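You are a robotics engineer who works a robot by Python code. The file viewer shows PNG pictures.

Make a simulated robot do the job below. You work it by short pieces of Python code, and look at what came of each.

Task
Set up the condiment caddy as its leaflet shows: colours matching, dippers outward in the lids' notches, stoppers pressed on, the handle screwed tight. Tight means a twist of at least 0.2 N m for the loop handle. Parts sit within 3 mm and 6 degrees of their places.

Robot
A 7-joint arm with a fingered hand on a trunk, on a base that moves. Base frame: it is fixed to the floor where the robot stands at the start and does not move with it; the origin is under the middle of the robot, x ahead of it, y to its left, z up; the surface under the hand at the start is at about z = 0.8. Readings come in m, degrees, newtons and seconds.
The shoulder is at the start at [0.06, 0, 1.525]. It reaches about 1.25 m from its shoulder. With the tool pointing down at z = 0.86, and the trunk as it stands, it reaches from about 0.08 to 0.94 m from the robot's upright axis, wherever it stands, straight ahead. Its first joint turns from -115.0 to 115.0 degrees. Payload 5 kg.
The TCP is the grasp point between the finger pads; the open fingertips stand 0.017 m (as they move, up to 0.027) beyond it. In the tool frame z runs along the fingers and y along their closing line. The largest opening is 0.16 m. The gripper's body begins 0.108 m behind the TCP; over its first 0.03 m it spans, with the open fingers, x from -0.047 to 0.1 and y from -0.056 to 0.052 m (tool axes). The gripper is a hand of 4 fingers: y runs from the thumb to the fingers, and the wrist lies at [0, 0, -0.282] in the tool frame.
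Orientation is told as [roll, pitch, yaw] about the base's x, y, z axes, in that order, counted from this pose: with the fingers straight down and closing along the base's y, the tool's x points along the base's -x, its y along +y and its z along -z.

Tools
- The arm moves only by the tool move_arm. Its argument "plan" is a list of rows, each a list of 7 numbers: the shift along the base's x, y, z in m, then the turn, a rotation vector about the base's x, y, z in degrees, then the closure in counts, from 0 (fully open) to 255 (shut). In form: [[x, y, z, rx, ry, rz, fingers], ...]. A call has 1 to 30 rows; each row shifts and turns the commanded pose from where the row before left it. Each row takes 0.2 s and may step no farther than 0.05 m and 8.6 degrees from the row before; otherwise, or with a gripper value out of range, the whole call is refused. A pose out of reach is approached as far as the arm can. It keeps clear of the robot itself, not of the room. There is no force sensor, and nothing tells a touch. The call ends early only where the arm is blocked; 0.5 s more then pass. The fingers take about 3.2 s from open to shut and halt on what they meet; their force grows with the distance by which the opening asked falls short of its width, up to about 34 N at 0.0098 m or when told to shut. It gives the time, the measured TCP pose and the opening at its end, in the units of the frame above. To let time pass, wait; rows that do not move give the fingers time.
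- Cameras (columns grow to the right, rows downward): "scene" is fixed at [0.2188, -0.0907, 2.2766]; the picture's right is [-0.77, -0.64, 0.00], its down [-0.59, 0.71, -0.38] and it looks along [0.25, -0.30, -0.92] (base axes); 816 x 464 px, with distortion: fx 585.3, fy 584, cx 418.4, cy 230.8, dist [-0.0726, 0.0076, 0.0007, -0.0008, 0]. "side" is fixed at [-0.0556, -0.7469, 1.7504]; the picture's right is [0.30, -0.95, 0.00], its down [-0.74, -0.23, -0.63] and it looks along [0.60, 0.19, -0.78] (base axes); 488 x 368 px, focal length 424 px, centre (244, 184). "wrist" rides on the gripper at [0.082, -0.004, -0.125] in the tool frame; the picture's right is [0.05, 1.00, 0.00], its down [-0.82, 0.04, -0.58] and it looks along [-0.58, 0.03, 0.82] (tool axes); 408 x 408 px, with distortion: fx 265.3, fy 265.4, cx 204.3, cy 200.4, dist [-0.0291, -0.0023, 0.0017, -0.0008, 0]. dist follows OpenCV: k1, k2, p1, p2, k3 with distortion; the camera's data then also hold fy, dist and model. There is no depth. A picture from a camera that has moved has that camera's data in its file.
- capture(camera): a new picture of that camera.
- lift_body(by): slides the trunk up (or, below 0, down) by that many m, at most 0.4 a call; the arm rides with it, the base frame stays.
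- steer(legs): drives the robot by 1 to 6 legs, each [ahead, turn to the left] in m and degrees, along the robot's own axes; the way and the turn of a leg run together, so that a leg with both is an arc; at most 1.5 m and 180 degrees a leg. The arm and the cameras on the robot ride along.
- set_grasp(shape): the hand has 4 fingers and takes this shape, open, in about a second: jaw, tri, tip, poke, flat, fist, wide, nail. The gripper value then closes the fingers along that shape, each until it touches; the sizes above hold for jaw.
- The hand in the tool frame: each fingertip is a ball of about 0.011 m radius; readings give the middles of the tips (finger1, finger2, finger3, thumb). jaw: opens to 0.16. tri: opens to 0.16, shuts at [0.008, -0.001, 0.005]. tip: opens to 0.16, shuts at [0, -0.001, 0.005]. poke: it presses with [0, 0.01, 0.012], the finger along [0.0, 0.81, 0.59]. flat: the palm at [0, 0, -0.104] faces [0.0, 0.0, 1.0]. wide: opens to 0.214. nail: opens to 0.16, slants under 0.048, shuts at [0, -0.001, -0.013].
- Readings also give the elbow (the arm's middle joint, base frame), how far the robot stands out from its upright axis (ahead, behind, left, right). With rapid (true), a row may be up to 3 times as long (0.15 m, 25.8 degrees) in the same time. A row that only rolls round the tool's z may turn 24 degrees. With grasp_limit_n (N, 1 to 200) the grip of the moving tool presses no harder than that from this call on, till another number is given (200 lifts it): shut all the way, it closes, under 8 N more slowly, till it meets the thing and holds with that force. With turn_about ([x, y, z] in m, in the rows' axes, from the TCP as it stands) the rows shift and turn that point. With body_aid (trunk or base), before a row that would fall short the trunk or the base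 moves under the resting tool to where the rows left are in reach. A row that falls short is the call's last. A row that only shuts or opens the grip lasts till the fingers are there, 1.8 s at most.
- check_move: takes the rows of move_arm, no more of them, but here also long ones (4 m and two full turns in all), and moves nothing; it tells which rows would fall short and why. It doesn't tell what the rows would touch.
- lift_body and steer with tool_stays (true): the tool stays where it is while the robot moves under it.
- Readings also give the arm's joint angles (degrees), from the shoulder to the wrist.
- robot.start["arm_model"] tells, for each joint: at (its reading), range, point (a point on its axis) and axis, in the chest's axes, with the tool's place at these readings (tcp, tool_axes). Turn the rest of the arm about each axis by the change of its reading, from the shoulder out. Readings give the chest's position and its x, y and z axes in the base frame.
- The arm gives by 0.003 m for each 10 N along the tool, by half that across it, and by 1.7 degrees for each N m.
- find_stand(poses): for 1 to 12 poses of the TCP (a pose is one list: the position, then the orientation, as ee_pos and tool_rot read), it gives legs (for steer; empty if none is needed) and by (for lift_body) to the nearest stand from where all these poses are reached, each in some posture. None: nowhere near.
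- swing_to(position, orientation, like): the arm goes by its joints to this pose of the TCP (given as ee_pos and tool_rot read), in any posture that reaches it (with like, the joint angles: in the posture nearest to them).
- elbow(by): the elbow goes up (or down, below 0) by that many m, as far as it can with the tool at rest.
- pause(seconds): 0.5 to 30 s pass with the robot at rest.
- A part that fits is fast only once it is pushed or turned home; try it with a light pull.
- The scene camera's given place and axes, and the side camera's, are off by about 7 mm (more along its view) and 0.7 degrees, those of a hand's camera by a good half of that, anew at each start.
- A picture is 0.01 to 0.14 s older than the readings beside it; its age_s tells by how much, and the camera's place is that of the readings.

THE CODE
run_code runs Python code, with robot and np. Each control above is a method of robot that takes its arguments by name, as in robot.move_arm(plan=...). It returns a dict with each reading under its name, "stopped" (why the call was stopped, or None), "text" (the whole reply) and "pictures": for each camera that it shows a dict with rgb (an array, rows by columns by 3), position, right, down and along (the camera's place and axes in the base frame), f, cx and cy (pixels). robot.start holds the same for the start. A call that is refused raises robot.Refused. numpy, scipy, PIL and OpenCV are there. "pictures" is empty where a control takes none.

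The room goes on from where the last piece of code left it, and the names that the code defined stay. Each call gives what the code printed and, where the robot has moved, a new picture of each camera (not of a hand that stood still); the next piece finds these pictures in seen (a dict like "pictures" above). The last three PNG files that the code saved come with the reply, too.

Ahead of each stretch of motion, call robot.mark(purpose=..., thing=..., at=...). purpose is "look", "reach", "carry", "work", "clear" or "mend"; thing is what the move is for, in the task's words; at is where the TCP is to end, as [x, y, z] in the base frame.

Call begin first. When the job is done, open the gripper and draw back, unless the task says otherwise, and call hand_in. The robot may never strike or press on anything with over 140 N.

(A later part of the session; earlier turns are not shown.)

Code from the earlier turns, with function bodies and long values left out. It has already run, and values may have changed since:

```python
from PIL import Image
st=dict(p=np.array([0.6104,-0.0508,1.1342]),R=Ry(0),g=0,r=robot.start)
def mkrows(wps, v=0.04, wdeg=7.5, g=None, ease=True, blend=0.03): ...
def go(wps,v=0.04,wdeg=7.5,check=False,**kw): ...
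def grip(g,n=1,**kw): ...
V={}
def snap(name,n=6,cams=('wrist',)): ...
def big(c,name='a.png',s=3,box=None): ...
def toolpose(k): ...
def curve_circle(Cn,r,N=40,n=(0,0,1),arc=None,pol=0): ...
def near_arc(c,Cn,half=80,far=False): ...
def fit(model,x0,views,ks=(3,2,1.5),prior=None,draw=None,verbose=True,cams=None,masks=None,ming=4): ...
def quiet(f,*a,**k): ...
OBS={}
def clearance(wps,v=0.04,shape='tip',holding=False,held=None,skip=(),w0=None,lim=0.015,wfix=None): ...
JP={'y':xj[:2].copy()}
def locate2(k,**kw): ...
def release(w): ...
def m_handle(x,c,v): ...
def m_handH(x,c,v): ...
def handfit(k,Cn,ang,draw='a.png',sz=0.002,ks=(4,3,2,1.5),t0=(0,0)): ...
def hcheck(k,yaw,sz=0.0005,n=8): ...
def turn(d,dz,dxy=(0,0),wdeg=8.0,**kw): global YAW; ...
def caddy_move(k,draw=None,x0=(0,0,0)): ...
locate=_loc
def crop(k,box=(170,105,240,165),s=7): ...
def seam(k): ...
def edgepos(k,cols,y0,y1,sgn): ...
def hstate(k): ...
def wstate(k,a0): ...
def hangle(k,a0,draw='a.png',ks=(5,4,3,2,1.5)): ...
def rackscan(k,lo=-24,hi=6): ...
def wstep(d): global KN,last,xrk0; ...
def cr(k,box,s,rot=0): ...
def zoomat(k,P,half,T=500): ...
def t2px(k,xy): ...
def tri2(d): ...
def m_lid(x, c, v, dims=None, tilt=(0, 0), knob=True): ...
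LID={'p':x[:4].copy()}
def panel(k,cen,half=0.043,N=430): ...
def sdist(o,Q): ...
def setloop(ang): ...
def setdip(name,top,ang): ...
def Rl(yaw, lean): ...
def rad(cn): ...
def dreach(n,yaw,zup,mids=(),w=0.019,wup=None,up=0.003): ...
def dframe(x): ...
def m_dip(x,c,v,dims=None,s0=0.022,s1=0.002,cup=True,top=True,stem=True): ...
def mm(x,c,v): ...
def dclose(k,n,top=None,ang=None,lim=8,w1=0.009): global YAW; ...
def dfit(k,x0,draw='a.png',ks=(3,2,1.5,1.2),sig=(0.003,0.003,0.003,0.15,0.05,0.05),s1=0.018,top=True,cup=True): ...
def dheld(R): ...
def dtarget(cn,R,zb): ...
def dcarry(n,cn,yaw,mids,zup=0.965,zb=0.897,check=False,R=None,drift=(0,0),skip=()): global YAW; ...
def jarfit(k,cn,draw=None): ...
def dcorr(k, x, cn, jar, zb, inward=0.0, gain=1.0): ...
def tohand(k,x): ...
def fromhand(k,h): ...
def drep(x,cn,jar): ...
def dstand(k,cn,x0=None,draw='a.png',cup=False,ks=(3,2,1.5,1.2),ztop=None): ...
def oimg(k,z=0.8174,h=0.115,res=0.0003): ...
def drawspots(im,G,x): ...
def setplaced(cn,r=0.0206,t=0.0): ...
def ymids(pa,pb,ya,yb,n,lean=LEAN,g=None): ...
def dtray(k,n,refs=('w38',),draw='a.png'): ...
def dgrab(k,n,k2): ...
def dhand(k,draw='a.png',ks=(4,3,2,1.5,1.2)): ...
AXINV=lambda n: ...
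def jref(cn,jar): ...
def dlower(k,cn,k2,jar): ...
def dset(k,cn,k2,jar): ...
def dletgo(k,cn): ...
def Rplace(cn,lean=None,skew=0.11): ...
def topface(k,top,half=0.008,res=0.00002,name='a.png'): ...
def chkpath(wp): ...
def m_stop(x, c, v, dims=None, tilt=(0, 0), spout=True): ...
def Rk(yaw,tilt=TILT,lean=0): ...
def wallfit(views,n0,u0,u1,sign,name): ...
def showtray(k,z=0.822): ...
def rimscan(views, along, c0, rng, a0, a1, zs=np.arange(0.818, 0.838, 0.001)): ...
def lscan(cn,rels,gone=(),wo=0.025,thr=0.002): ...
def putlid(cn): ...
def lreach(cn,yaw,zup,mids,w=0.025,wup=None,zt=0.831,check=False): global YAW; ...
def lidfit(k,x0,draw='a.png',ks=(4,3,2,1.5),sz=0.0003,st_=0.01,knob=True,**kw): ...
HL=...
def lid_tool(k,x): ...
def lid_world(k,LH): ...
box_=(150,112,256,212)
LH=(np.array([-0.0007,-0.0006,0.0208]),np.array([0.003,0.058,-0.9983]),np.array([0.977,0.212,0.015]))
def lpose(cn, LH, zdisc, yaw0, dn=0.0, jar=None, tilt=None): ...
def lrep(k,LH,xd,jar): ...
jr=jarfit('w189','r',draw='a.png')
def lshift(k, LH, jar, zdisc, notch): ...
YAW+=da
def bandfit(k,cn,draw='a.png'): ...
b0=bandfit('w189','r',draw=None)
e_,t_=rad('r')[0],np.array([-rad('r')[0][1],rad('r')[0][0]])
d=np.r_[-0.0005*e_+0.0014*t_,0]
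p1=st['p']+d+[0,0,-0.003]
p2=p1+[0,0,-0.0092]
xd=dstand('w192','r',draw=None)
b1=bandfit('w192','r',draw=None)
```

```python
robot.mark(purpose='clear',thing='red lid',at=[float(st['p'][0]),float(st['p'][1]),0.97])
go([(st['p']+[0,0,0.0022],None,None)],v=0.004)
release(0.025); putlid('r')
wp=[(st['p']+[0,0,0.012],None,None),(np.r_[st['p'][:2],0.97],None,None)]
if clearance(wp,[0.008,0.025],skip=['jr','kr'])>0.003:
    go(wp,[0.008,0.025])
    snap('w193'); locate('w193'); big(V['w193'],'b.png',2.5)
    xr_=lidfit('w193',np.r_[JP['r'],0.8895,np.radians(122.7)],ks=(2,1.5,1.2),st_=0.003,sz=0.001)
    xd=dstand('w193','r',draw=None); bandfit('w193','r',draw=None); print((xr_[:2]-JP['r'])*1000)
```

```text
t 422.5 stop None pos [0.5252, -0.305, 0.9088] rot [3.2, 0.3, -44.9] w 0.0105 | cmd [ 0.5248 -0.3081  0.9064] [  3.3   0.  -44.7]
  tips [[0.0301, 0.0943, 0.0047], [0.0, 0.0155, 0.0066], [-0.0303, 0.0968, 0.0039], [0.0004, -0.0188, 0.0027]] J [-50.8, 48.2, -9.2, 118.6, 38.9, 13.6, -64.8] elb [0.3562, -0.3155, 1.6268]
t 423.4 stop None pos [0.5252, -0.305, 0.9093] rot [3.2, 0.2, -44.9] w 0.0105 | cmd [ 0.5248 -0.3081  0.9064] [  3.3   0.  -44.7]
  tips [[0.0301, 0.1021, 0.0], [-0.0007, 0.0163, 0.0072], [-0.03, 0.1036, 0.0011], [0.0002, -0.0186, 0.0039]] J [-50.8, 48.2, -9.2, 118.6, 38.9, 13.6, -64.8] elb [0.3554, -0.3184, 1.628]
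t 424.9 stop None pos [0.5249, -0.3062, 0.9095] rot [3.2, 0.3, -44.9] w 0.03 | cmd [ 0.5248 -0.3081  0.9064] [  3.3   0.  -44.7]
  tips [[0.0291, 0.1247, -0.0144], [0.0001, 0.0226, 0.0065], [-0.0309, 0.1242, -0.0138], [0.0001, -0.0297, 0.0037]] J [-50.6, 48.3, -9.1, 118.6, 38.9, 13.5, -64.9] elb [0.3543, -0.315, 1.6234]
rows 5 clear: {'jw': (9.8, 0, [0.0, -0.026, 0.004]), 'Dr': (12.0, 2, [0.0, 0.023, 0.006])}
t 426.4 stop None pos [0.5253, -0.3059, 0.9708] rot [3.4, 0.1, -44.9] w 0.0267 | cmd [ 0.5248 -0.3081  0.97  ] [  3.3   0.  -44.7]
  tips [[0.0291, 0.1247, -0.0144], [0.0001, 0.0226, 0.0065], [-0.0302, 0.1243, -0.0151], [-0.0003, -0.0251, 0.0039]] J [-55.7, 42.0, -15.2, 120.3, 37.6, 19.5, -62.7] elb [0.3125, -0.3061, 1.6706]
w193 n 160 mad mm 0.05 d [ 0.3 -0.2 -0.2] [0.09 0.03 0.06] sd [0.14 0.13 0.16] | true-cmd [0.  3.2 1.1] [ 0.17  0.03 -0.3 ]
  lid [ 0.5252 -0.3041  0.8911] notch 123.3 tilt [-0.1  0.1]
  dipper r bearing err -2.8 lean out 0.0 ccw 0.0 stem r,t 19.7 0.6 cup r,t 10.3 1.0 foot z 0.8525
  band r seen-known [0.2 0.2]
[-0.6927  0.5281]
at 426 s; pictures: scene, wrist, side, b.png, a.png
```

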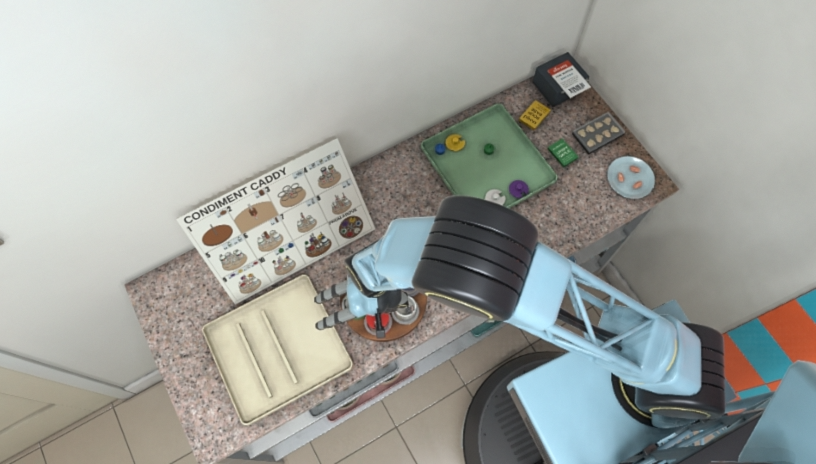

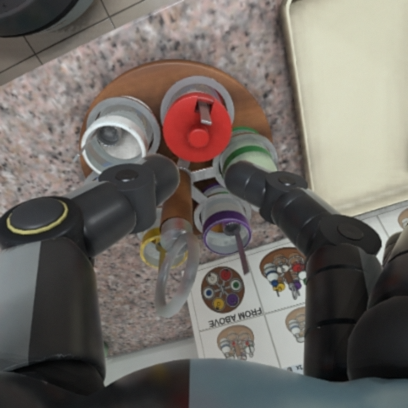

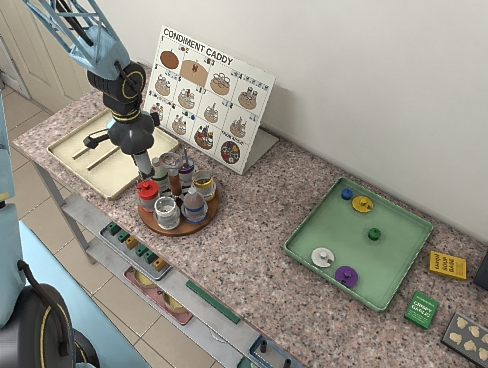

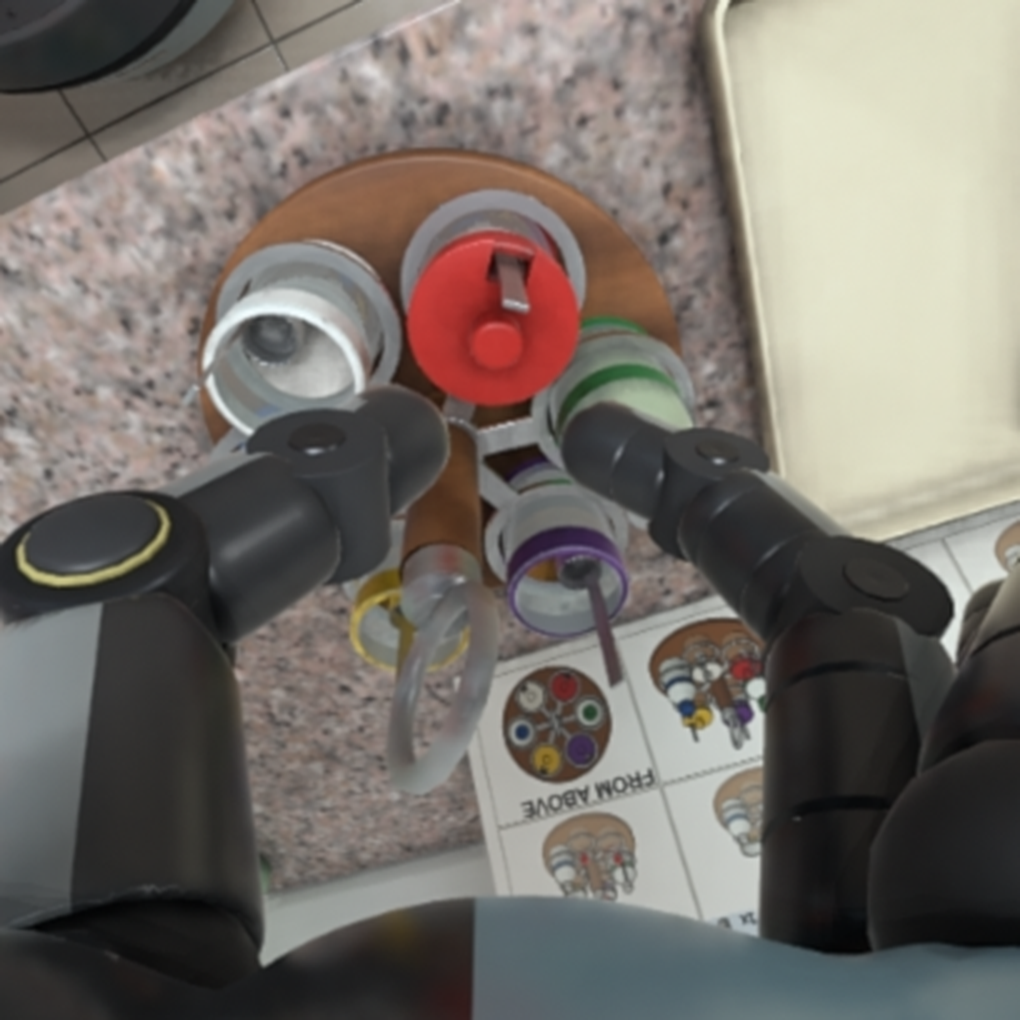

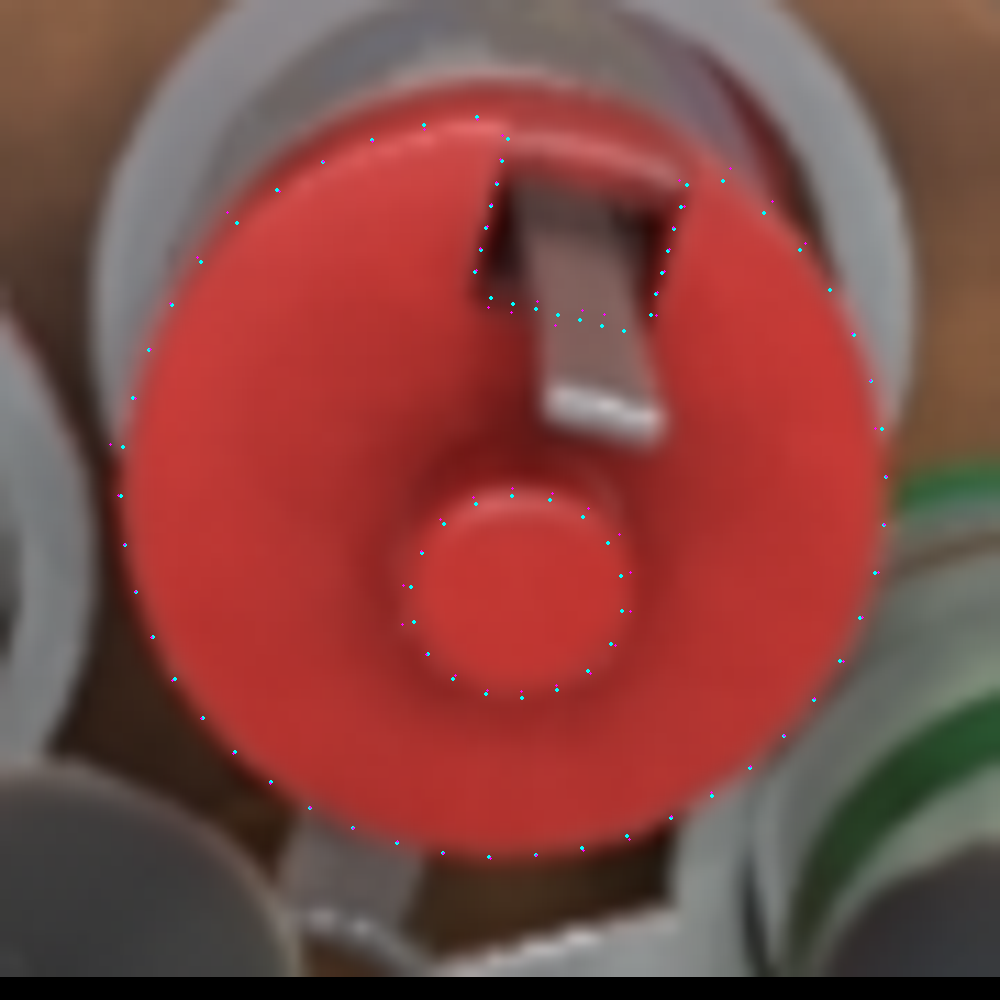

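```python
ok=lreach('p',-32.5,1.015,[(np.array([0.505,-0.37,1.04]),Rk(-42),None),(np.array([0.485,-0.56,1.035]),Rk(-37),None),(np.array([0.472,-0.76,0.96]),Rk(-33),None)],zt=0.835)
if ok:
    snap('w194'); locate('w194'); big(V['w194'],'b.png',2.5)
    x2=lidfit('w194',np.r_[LID['p'][:2],0.8101,LID['p'][3]],ks=(2.5,1.5,1.2,1.0),st_=0.002)
    p,R=toolpose('w194'); print('knob in tool',((np.r_[x2[:2],0.823]-p)@R*1000).round(1),p)
```

```text
rows 21 clear: {'gF': (14.5, 20, [0.0, -0.025, 0.004]), 'gfloor': (13.6, 20, [0.0, -0.025, 0.004]), 'lpk': (5.0, 20, [0.0, -0.025, 0.004])}
every row is in reach
t 431.1 stop None pos [0.4691, -0.8451, 0.8358] rot [3.2, 0.2, -32.8] w 0.0267 | cmd [ 0.4703 -0.8457  0.835 ] [  3.3   0.  -32.5]
  tips [[0.0291, 0.1247, -0.0144], [0.0001, 0.0226, 0.0065], [-0.0302, 0.1243, -0.0151], [-0.0003, -0.0251, 0.0039]] J [7.5, 58.7, -6.1, 106.1, 28.9, 17.9, -122.3] elb [0.3531, -0.7292, 1.5475]
w194 n 2 mad mm 0.09 d [ 2.  -0.3 -0. ] [-0.   -0.03  0.03] sd [0.29 0.44 0.93] | true-cmd [-0.1  1.7 -0. ] [ 0.17  0.15 -0.4 ]
  lid [ 0.4707 -0.8455  0.8098] notch 164.1 tilt [0.1 0. ]
knob in tool [-1.2 -1.6 11.9] [ 0.4702 -0.8441  0.835 ]
at 431 s; pictures: scene, wrist, side, b.png, a.png
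```

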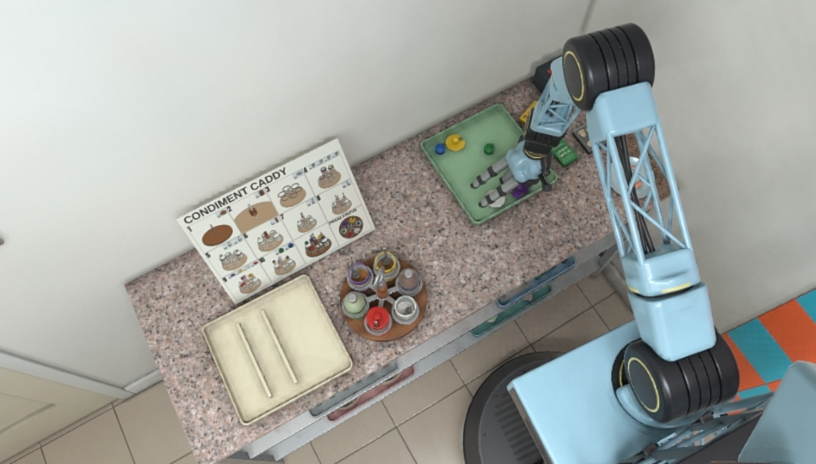

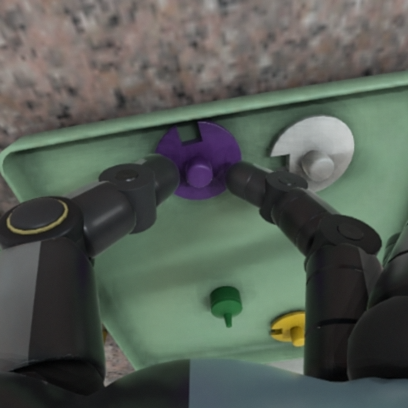

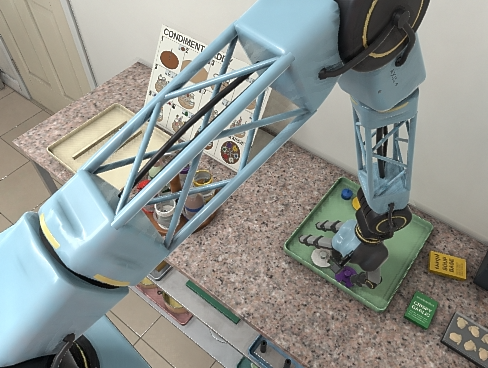

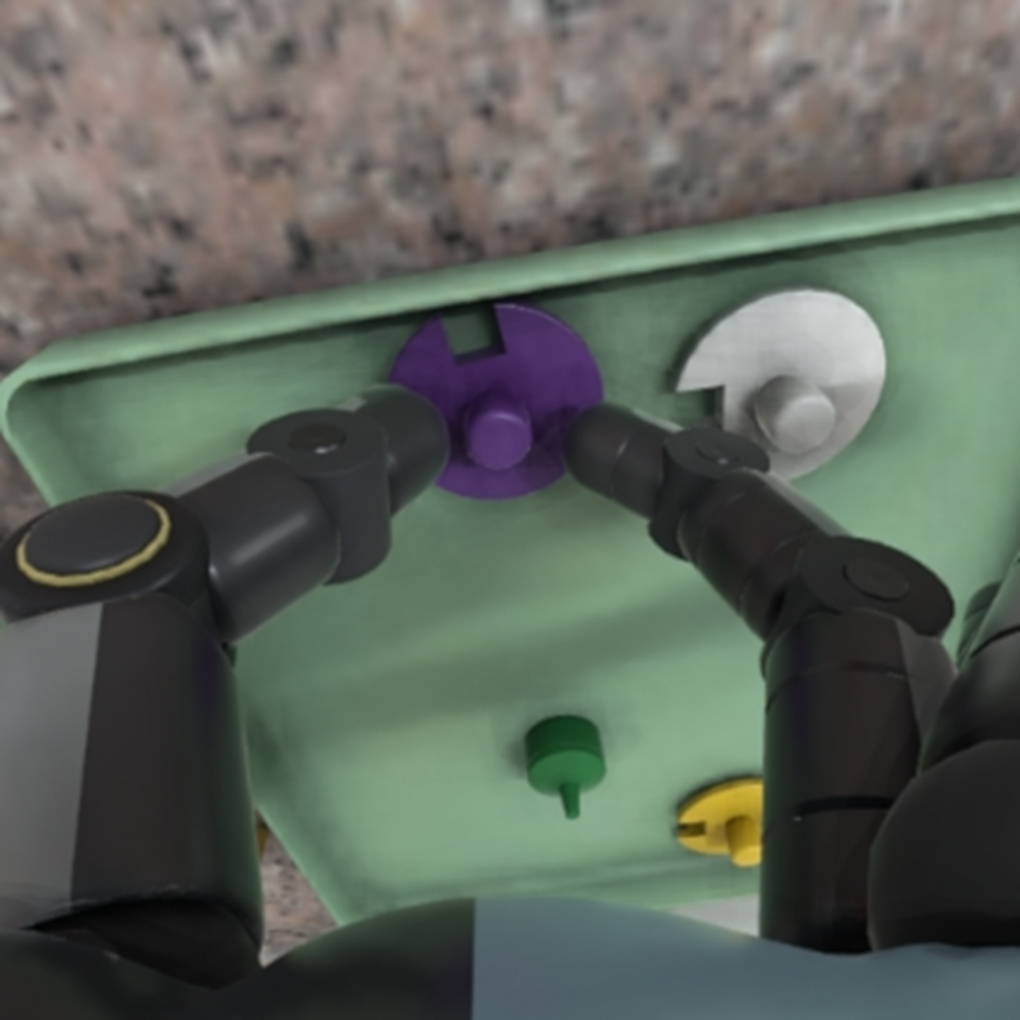

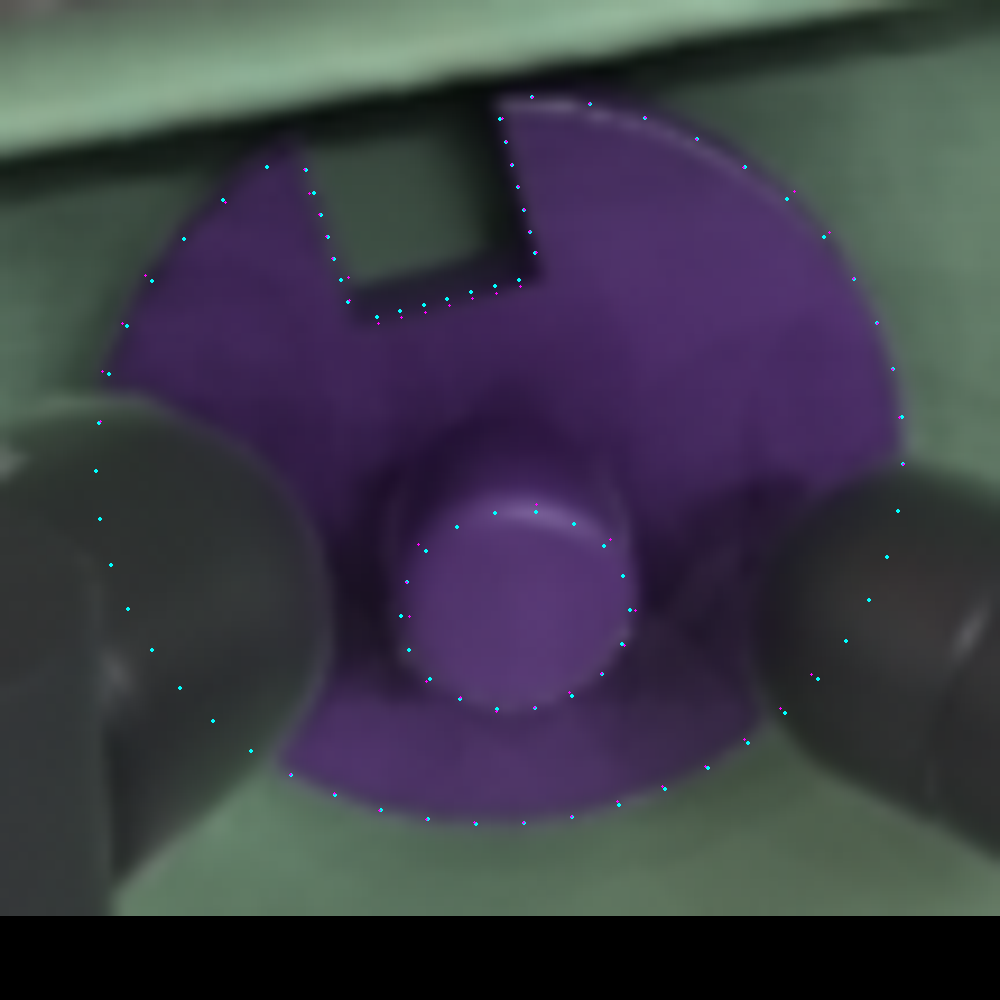

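```python
xa=lidfit('w194',x2,ks=(1.5,1.2,1.0),st_=0.002,sz=0.003,draw=None,knob=False); print(lid_tool('w194',xa))
for k in ('w185','w186','w187'):
    xb_=lidfit(k,np.r_[0.6364,-0.8306,0.8101,np.radians(-112)],ks=(1.5,1.2,1.0),st_=0.002,sz=0.003,draw=None,knob=False); print(k,lid_tool(k,xb_)[0], V[k]['ee'])
print(V['w194']['ee'])
```

```text
lid [ 0.4705 -0.8456  0.8099] notch 163.5 tilt [0.1 0. ]
(array([-0.0011, -0.0026,  0.0249]), array([ 0.0021,  0.0598, -0.9982]), array([ 0.9593, -0.2821, -0.0149]))
  lid [ 0.6361 -0.8307  0.8096] notch -110.6 tilt [0. 0.]
w185 [ 0.0021 -0.0018  0.0237] [ 0.6372 -0.8282  0.8336]
  lid [ 0.6364 -0.8309  0.8105] notch -111.8 tilt [ 0. -0.]
w186 [-0.     -0.0005  0.0201] [ 0.6366 -0.8313  0.8319]
  lid [ 0.6367 -0.8304  0.8106] notch -113.4 tilt [0. 0.]
w187 [-0.0006 -0.0002  0.0205] [ 0.6369 -0.8313  0.8324]
[ 0.4691 -0.8451  0.8358]
at 431 s; pictures: none, as the robot has not moved
```

```python
def lsettle(k,x,cn,want=(0,-0.0008,0.0210)):
    p,R=toolpose(k); d=R@(lid_tool(k,x)[0]-np.array(want)); print('shift',(d*1000).round(1))
    go([(st['p']+d,None,None)],v=0.004); grip(255,grasp_limit_n=10)
lsettle('w194',xa,'p')
snap('w195'); locate('w195')
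x3=lidfit('w195',xa[:4],ks=(2.5,1.5,1.2,1.0),st_=0.002,sz=0.002,knob=False); LH=lid_tool('w195',x3); print(LH)
```

```text
shift [ 0.1 -2.  -4. ]
t 431.8 stop None pos [0.4701, -0.8445, 0.8326] rot [3.5, 0.1, -32.8] w 0.0267 | cmd [ 0.4704 -0.8477  0.831 ] [  3.3   0.  -32.5]
  tips [[0.0291, 0.1247, -0.0144], [0.0001, 0.0226, 0.0065], [-0.0302, 0.1243, -0.0151], [-0.0003, -0.0251, 0.0039]] J [7.7, 59.0, -6.0, 105.9, 28.8, 17.9, -122.3] elb [0.3528, -0.73, 1.548]
t 433.3 stop None pos [0.4701, -0.8446, 0.8323] rot [3.3, 0.1, -32.8] w 0.0123 | cmd [ 0.4704 -0.8477  0.831 ] [  3.3   0.  -32.5]
  tips [[0.0296, 0.1139, -0.0071], [-0.0001, 0.0147, 0.0057], [-0.0294, 0.1144, -0.0077], [0.0007, -0.0186, 0.0045]] J [7.7, 59.0, -6.0, 105.9, 28.8, 17.8, -122.3] elb [0.3528, -0.73, 1.548]
w195 n 2 mad mm 0.12 d [ 1.  -0.9  0.2] [-0.01 -0.01  0.04] sd [0.29 0.45 0.93] | true-cmd [-0.4  2.5  1.8] [ 0.14  0.1  -0.34]
  lid [ 0.4703 -0.8455  0.8104] notch 162.9 tilt [ 0.1 -0. ]
(array([-0.0005, -0.0014,  0.0223]), array([ 0.0016,  0.0588, -0.9983]), array([ 0.9627, -0.2703, -0.0144]))
at 433 s; pictures: scene, wrist, side, a.png
```

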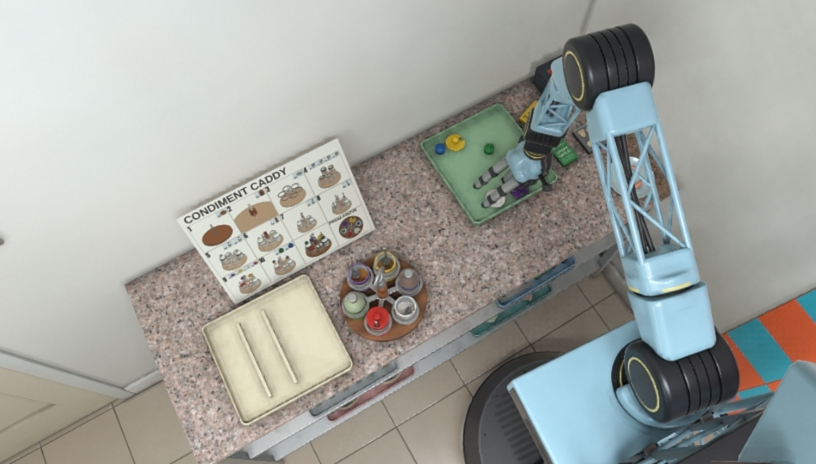

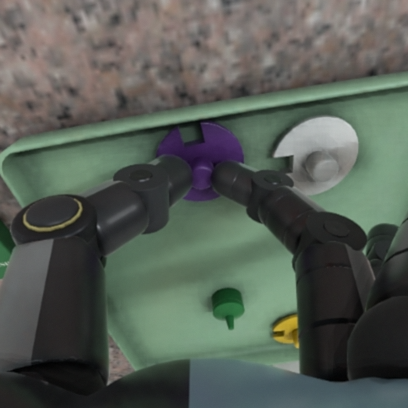

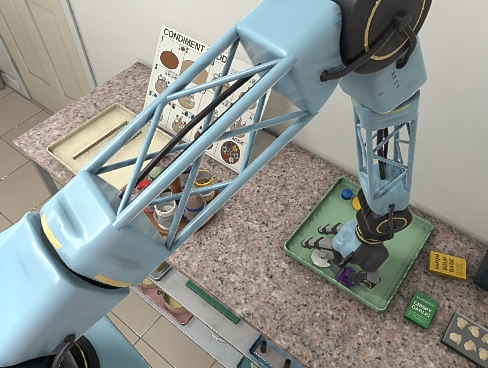

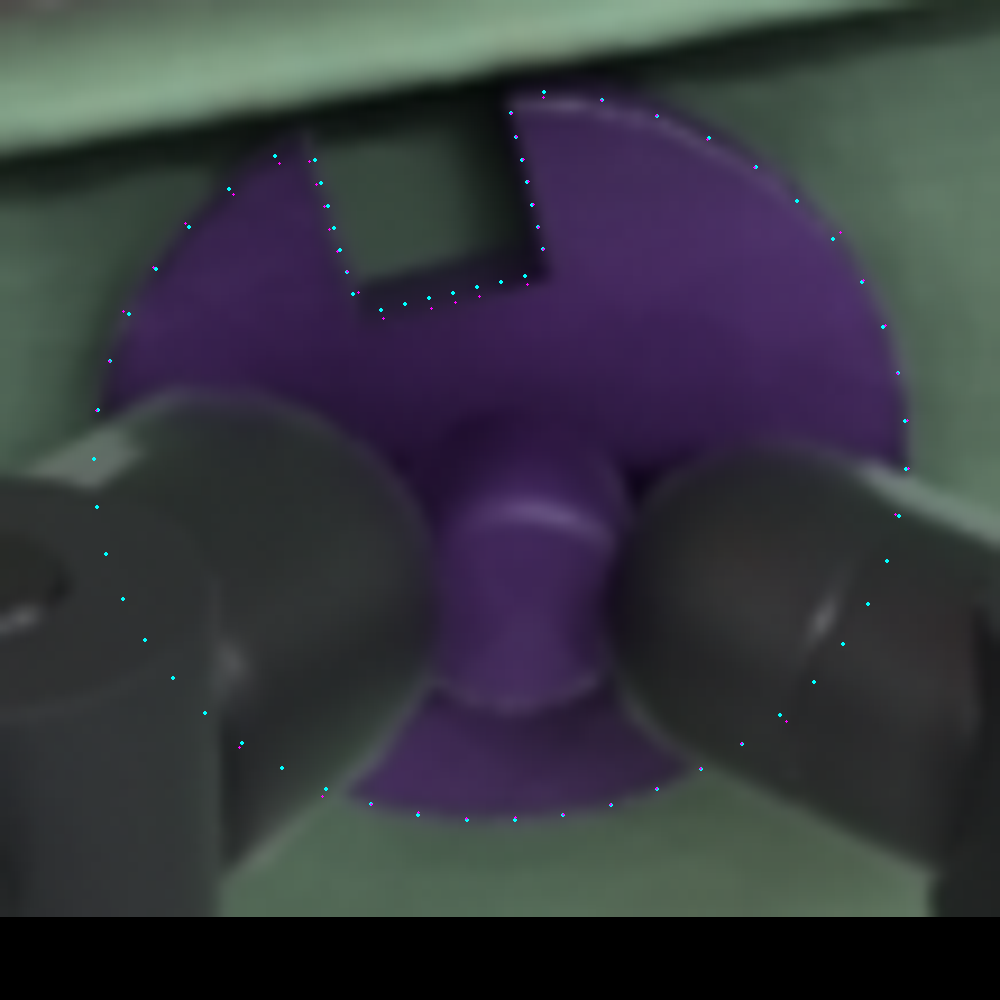

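```python
for k in ('lp','lpk'): OBS.pop(k,None)
robot.mark(purpose='carry',thing='purple lid',at=[float(JP['p'][0]),float(JP['p'][1]),0.908])
go([(st['p']+[0,0,0.012],None,None),(st['p']+[0.003,0,0.05],None,None)],v=[0.008,0.025])
snap('w196'); locate('w196')
x4=lidfit('w196',lid_world('w196',LH),ks=(2,1.5,1.2,1.0),st_=0.003,sz=0.002,knob=False); print(lid_tool('w196',x4))
Image.fromarray(np.hstack([crop(k,box_,6) for k in ('w195','w196')])).save('b.png')
```

```text
t 434.8 stop None pos [0.4736, -0.845, 0.8847] rot [3.4, 0.2, -32.8] w 0.0116 | cmd [ 0.4734 -0.8477  0.881 ] [  3.3   0.  -32.5]
  tips [[0.0298, 0.0966, 0.0032], [-0.0001, 0.0147, 0.0057], [-0.0297, 0.0954, 0.0043], [0.0007, -0.0186, 0.0045]] J [6.1, 53.8, -7.7, 107.8, 27.1, 21.3, -120.0] elb [0.3444, -0.7095, 1.5899]
w196 n 3 mad mm 0.1 d [ 0.5 -0.5 -0.1] [-0.01 -0.03  0.01] sd [0.31 0.46 0.89] | true-cmd [1.7 3.  3.8] [ 0.13  0.12 -0.4 ]
  lid [ 0.4749 -0.8446  0.8628] notch 162.5 tilt [-0.   0.1]
(array([ 0.0001, -0.0014,  0.0218]), array([ 0.0042,  0.0593, -0.9982]), array([ 0.964 , -0.2656, -0.0118]))
at 435 s; pictures: scene, wrist, side, a.png, b.png
```

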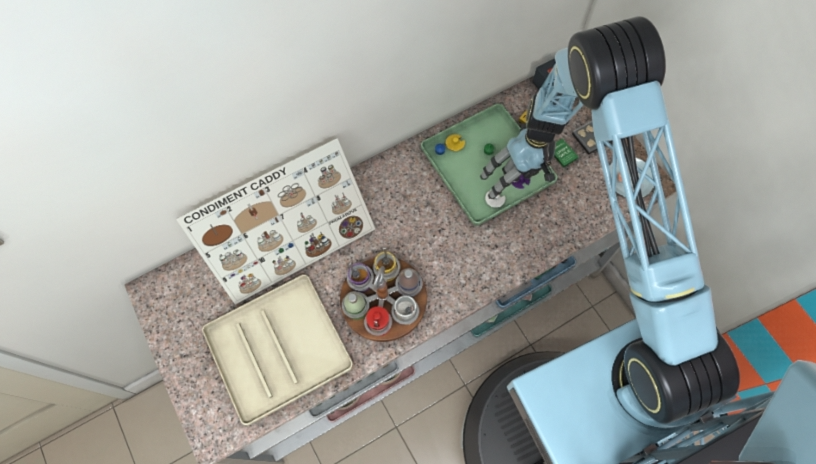

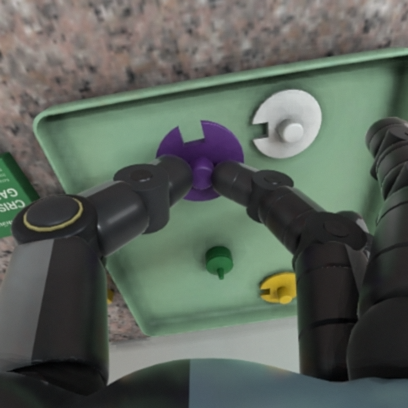

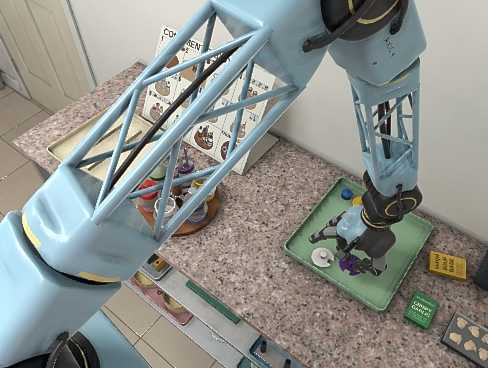

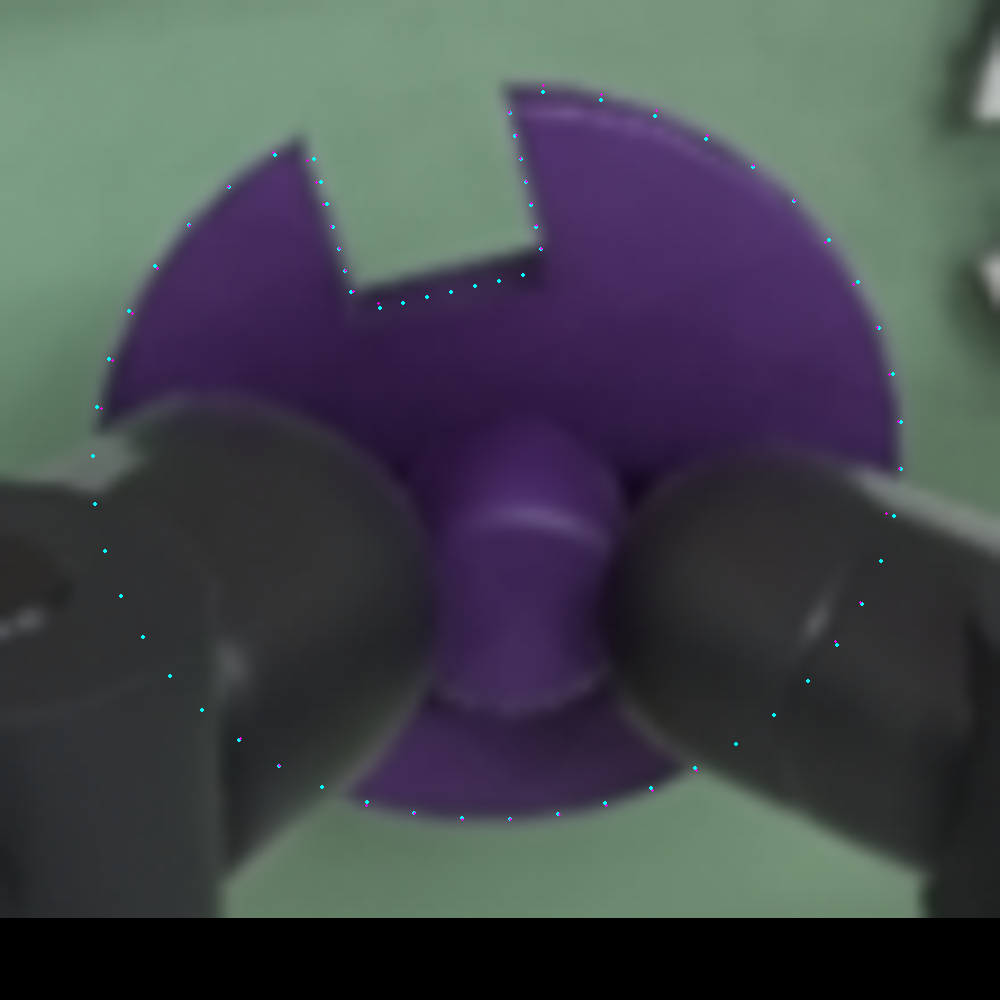

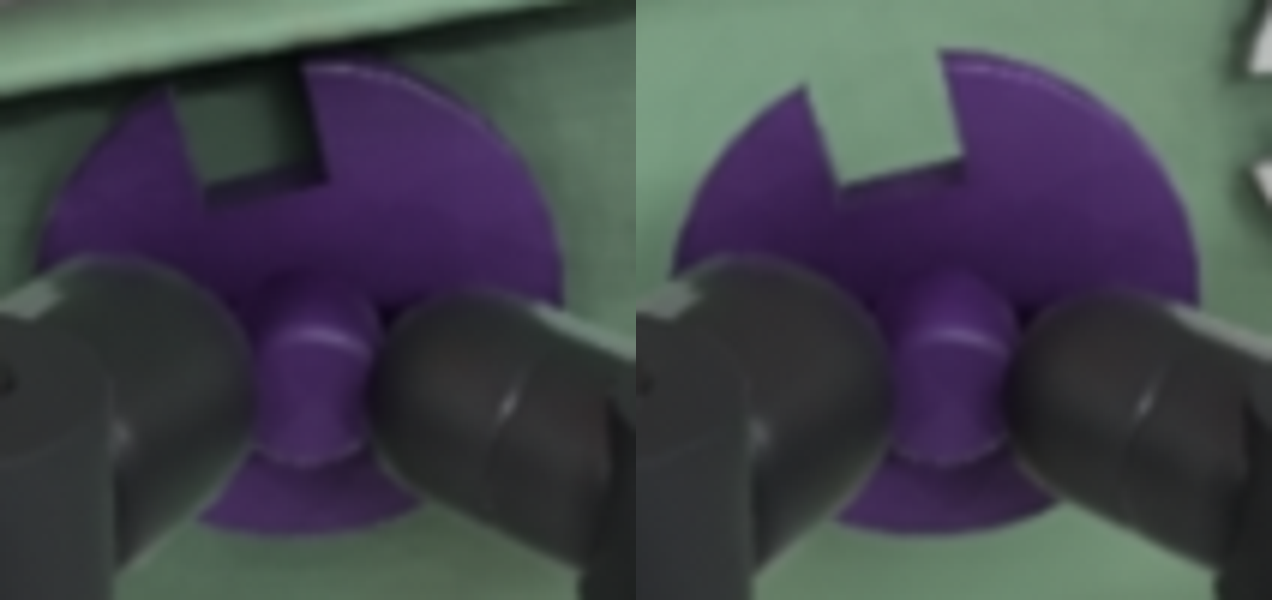

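```python
LH=(np.array([-0.0002,-0.0014,0.0220]),np.array([0.002,0.0588,-0.9983]),np.array([0.9635,-0.267,-0.014]))
def lcarry(cn,yaw0,mids,dn=0.0,zd=0.9400,off=(0,0,0.0025),zpre=0.03,check=False):
    global YAW
    ph,Rh,yh=lpose(cn,LH,zd,yaw0,dn); ph=ph-np.array(off); print(ph,yh)
    d=np.r_[ph[:2]-mids[-1][0][:2],0]; d/=np.linalg.norm(d)
    wp=list(mids)+[(ph+[0,0,zpre]-d*0.008,Rh,None),(ph,None,None)]; vv=[0.048]*len(mids)+[0.04,0.015]
    c=clearance(wp,vv,holding=True,held=HL+[0,0,LH[0][2]-0.0208,0],wfix=0.0125); t=robot.check_move(plan=mkrows(wp,0.1,20,ease=False)[0][:30])['text'].split('\n')[0]; print(t)
    if check or c<0.0025 or 'every row' not in t: return False
    go(wp,vv,wdeg=8.4); YAW=yh; return True
def lmeas(k,cn,ref,rim=True):
    snap(k); locate2(k) if 'locate2' in globals() else locate(k)
    xd=dstand(k,cn,draw='c.png'); j=jarfit(k,cn,draw='a.png') if rim else None; b=bandfit(k,cn,draw=None if rim else 'a.png')
    lrep(k,LH,xd,j if rim else b)
    Image.fromarray(np.hstack([crop(q,(140,90,270,220),5) for q in (ref,k)])).save('b.png'); return xd,j,b
ok=lcarry('p',-193.5,[(np.array([0.51,-0.77,0.96]),Rk(-65),None),(np.array([0.60,-0.60,1.0]),Rk(-135),None),(np.array([0.645,-0.45,1.0]),Rk(-182),None)],off=(0,0.002,0.0025))
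if ok: xd,j0,b0=lmeas('w197','p','w196')
```

```text
[ 0.6369 -0.3641  0.9595] -193.01652150609056
rows 27 clear: {'Dp': (2.4, 26, [0.019, -0.011, 0.025])}
every row is in reach
at 435 s; pictures: scene, wrist, side
```

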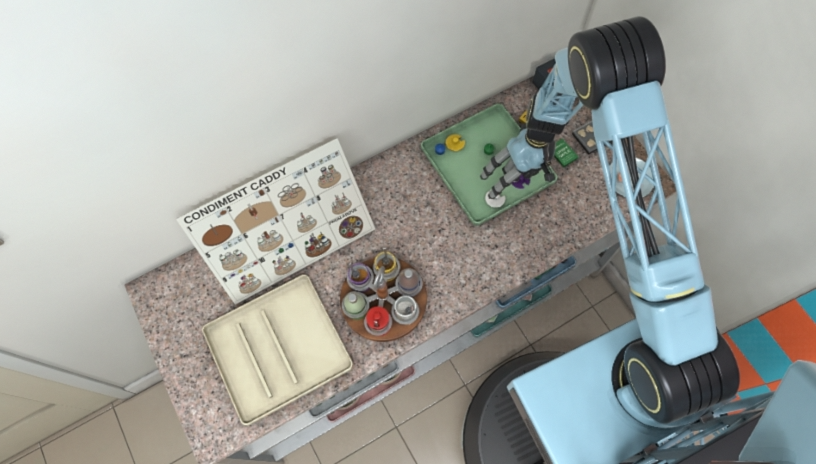

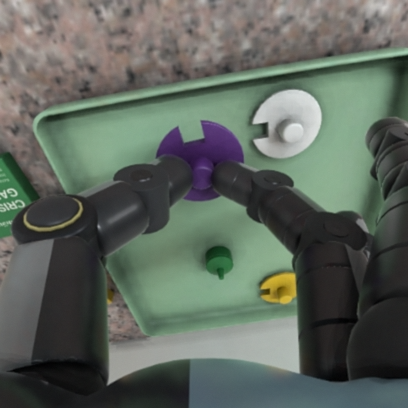

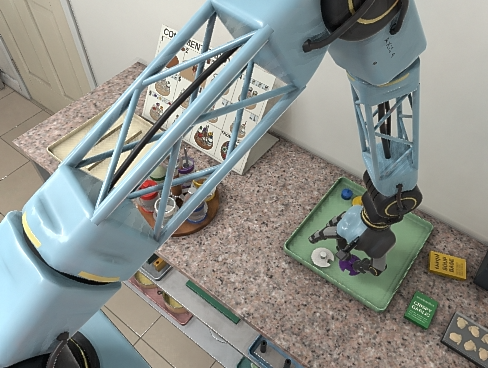

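```python
ok=lcarry('p',-193.5,[(np.array([0.51,-0.77,0.96]),Rk(-65),None),(np.array([0.60,-0.60,1.0]),Rk(-135),None),(np.array([0.645,-0.45,1.0]),Rk(-182),None)],off=(0,0.002,0.0025),zd=0.9415)
if ok: xd,j0,b0=lmeas('w197','p','w196')
```

```text
[ 0.6369 -0.3641  0.961 ] -193.01652150609056
rows 27 clear: {'Dp': (3.9, 26, [0.019, -0.011, 0.025])}
every row is in reach
t 440.2 stop None pos [0.6368, -0.3616, 0.9632] rot [3.5, 0.3, 167.2] w 0.0116 | cmd [ 0.6369 -0.3641  0.961 ] [  3.3  -0.  167. ]
  tips [[0.0298, 0.0966, 0.0032], [-0.0001, 0.0147, 0.0057], [-0.0297, 0.0954, 0.0043], [0.0007, -0.0186, 0.0045]] J [-74.1, 63.7, -51.9, 102.2, 61.7, 49.1, 68.7] elb [0.3214, -0.1567, 1.5251]
w197 n 153 mad mm 0.05 d [0.3 1.5 0.5] [-0.   -0.03  0.  ] sd [0.14 0.25 0.21] | true-cmd [0.3 3.6 1.8] [-0.27 -0.16  0.16]
  dipper p bearing err 1.3 lean out 0.0 ccw 0.0 stem r,t 21.3 0.3 cup r,t 11.9 0.1 foot z 0.8526
  jar p seen-known [ 0.4 -1. ] to spot [-0.7  0.3]
  band p seen-known [-0.  -0.5]
  lid [ 0.637  -0.3603  0.9408] notch 2.6 tilt [-0.1  0.2] | jar-lid (e,t) [-0.1 -2.5] stem in lid (e,t) [20.9 -1.2]
at 440 s; pictures: scene, wrist, side, c.png, a.png, b.png
```

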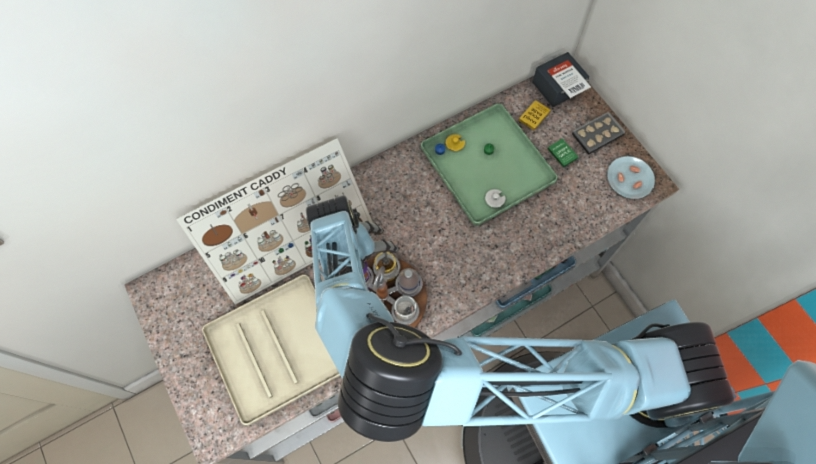

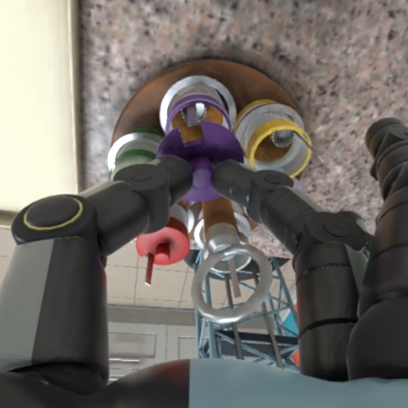

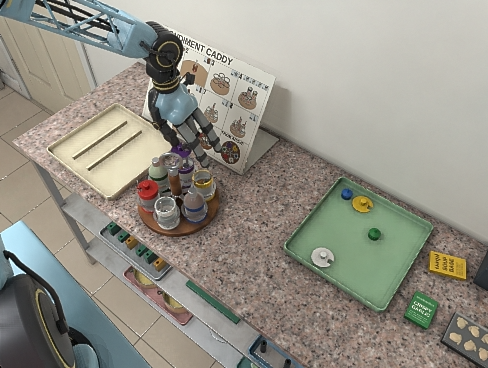

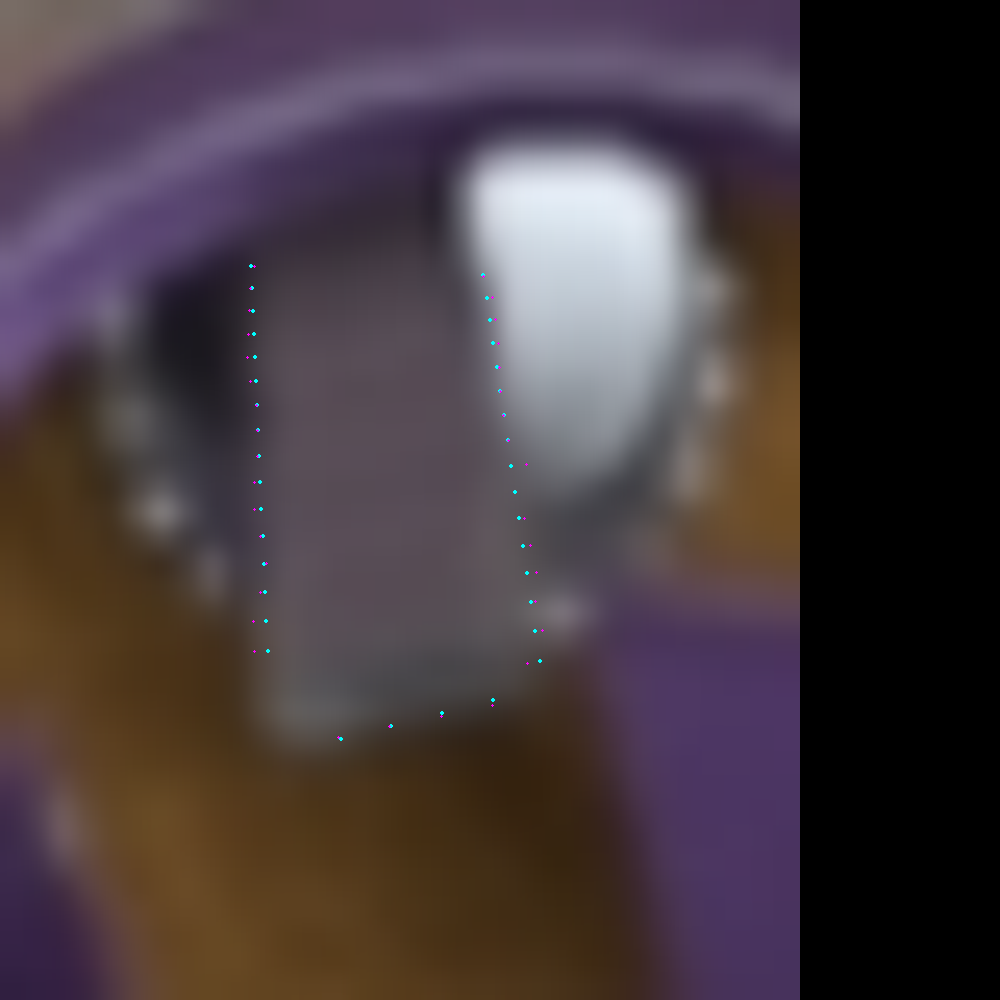

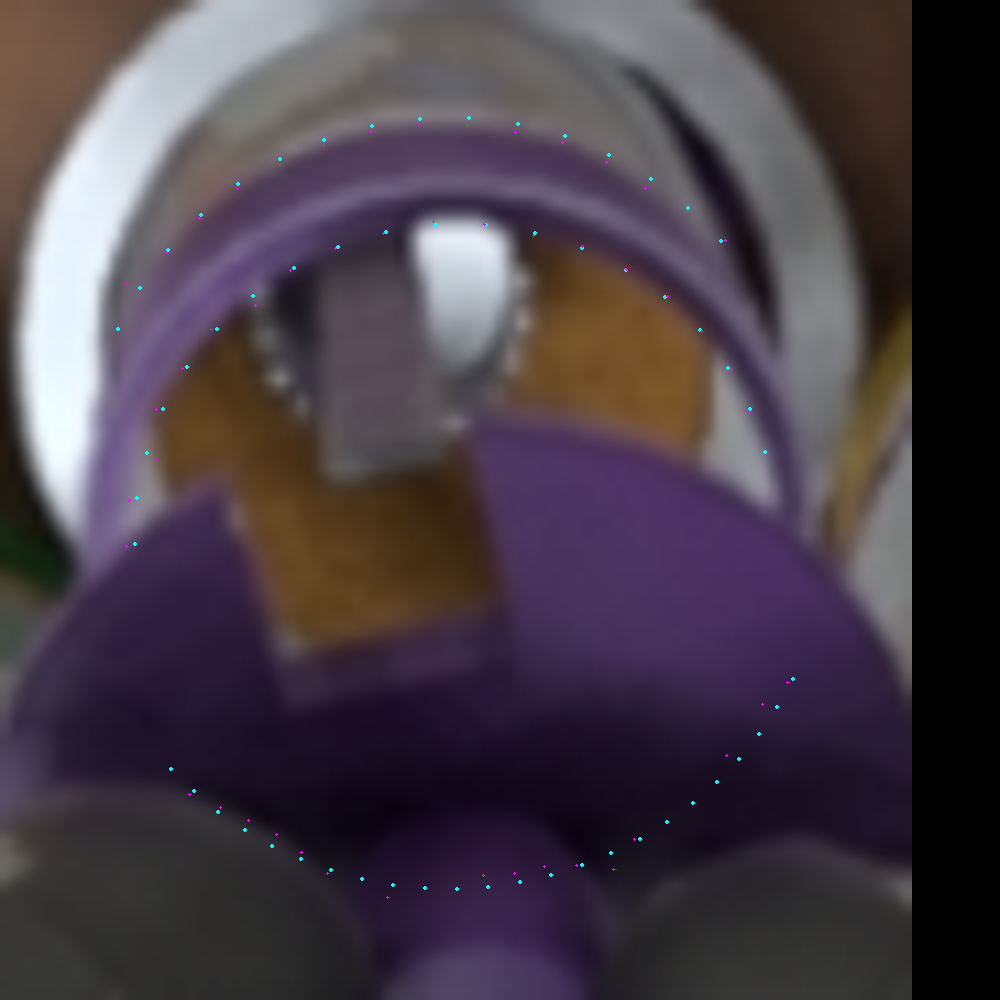

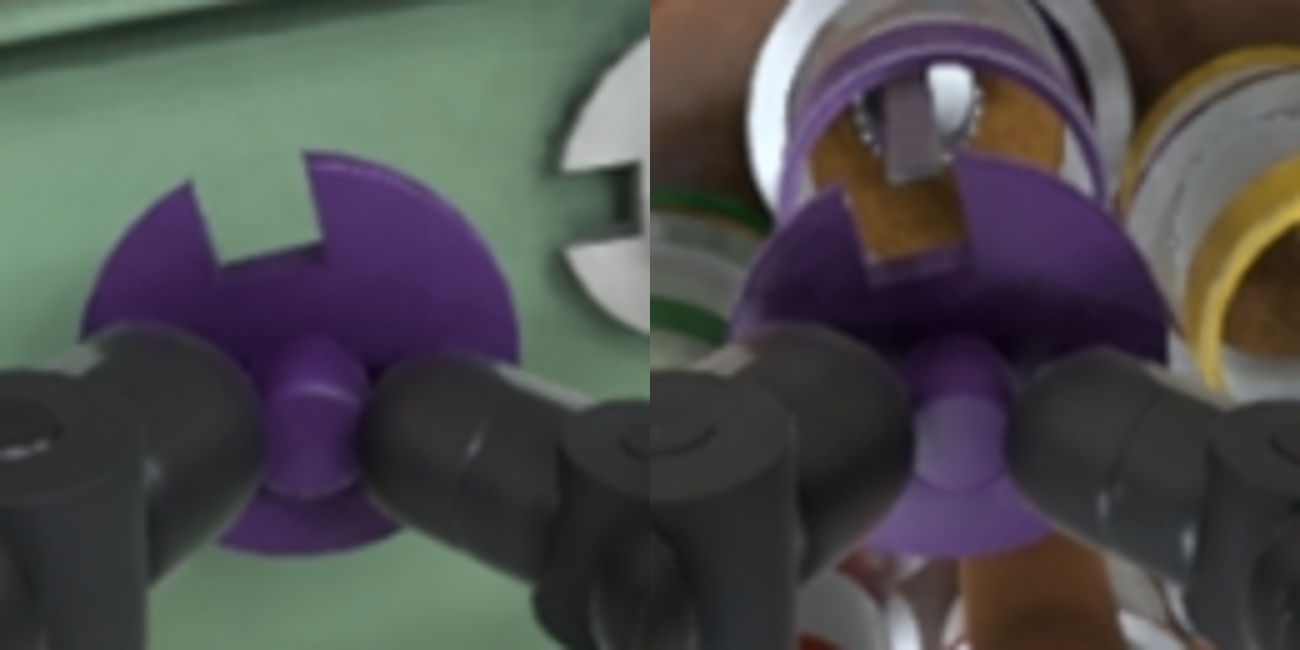

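```python
def ldown(k,cn,jar,notch,z2=0.9000,check=False):
    global YAW
    p1,R1,da=lshift(k,LH,jar,0.9340,notch); p2=p1+[0,0,z2-0.9340]; p3=p1+[0,0,0.888-0.9340]
    c=clearance([(p1,R1,None),(p2,None,None),(p3,None,None)],0.01,holding=True,skip=['j'+cn],wfix=0.0115)
    if c<0.002 or check: return False
    go([(p1,R1,None),(p2,None,None)],v=[0.004,0.009]); YAW+=da; return True
if ldown('w197','p',(j0+b0)/2,3.5): xd,_,b1=lmeas('w198','p','w197',rim=False)
```

```text
rows 7 clear: {'jy': (10.8, 6, [-0.03, 0.094, 0.005]), 'Dp': (5.4, 6, [0.0, -0.02, -0.001]), 'Dy': (12.3, 6, [-0.03, 0.09, -0.016])}
t 442.0 stop None pos [0.6363, -0.3657, 0.9221] rot [3.5, 0.2, 167.7] w 0.0116 | cmd [ 0.6367 -0.3664  0.9203] [  3.3   0.  167.8]
  tips [[0.0298, 0.0966, 0.0032], [-0.0001, 0.0147, 0.0057], [-0.0297, 0.0954, 0.0043], [0.0007, -0.0186, 0.0045]] J [-72.4, 66.5, -49.2, 101.5, 64.5, 46.5, 66.5] elb [0.3386, -0.161, 1.4998]
w198 n 58 mad mm 0.05 d [-0.1  0.4 -0.1] [-0.05  0.07 -0.05] sd [0.21 0.28 0.22] | true-cmd [-0.5  2.5  1.5] [-0.27 -0.12 -0.14]
  dipper p bearing err 1.8 lean out 0.0 ccw 0.0 stem r,t 21.3 0.4 cup r,t 11.8 0.1 foot z 0.8527
  band p seen-known [ 0.2 -0.6]
  lid [ 0.6361 -0.3637  0.8998] notch 3.2 tilt [-0.   0.2] | jar-lid (e,t) [0.9 1.2] stem in lid (e,t) [22.  2.]
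at 442 s; pictures: scene, wrist, side, c.png, a.png, b.png
```

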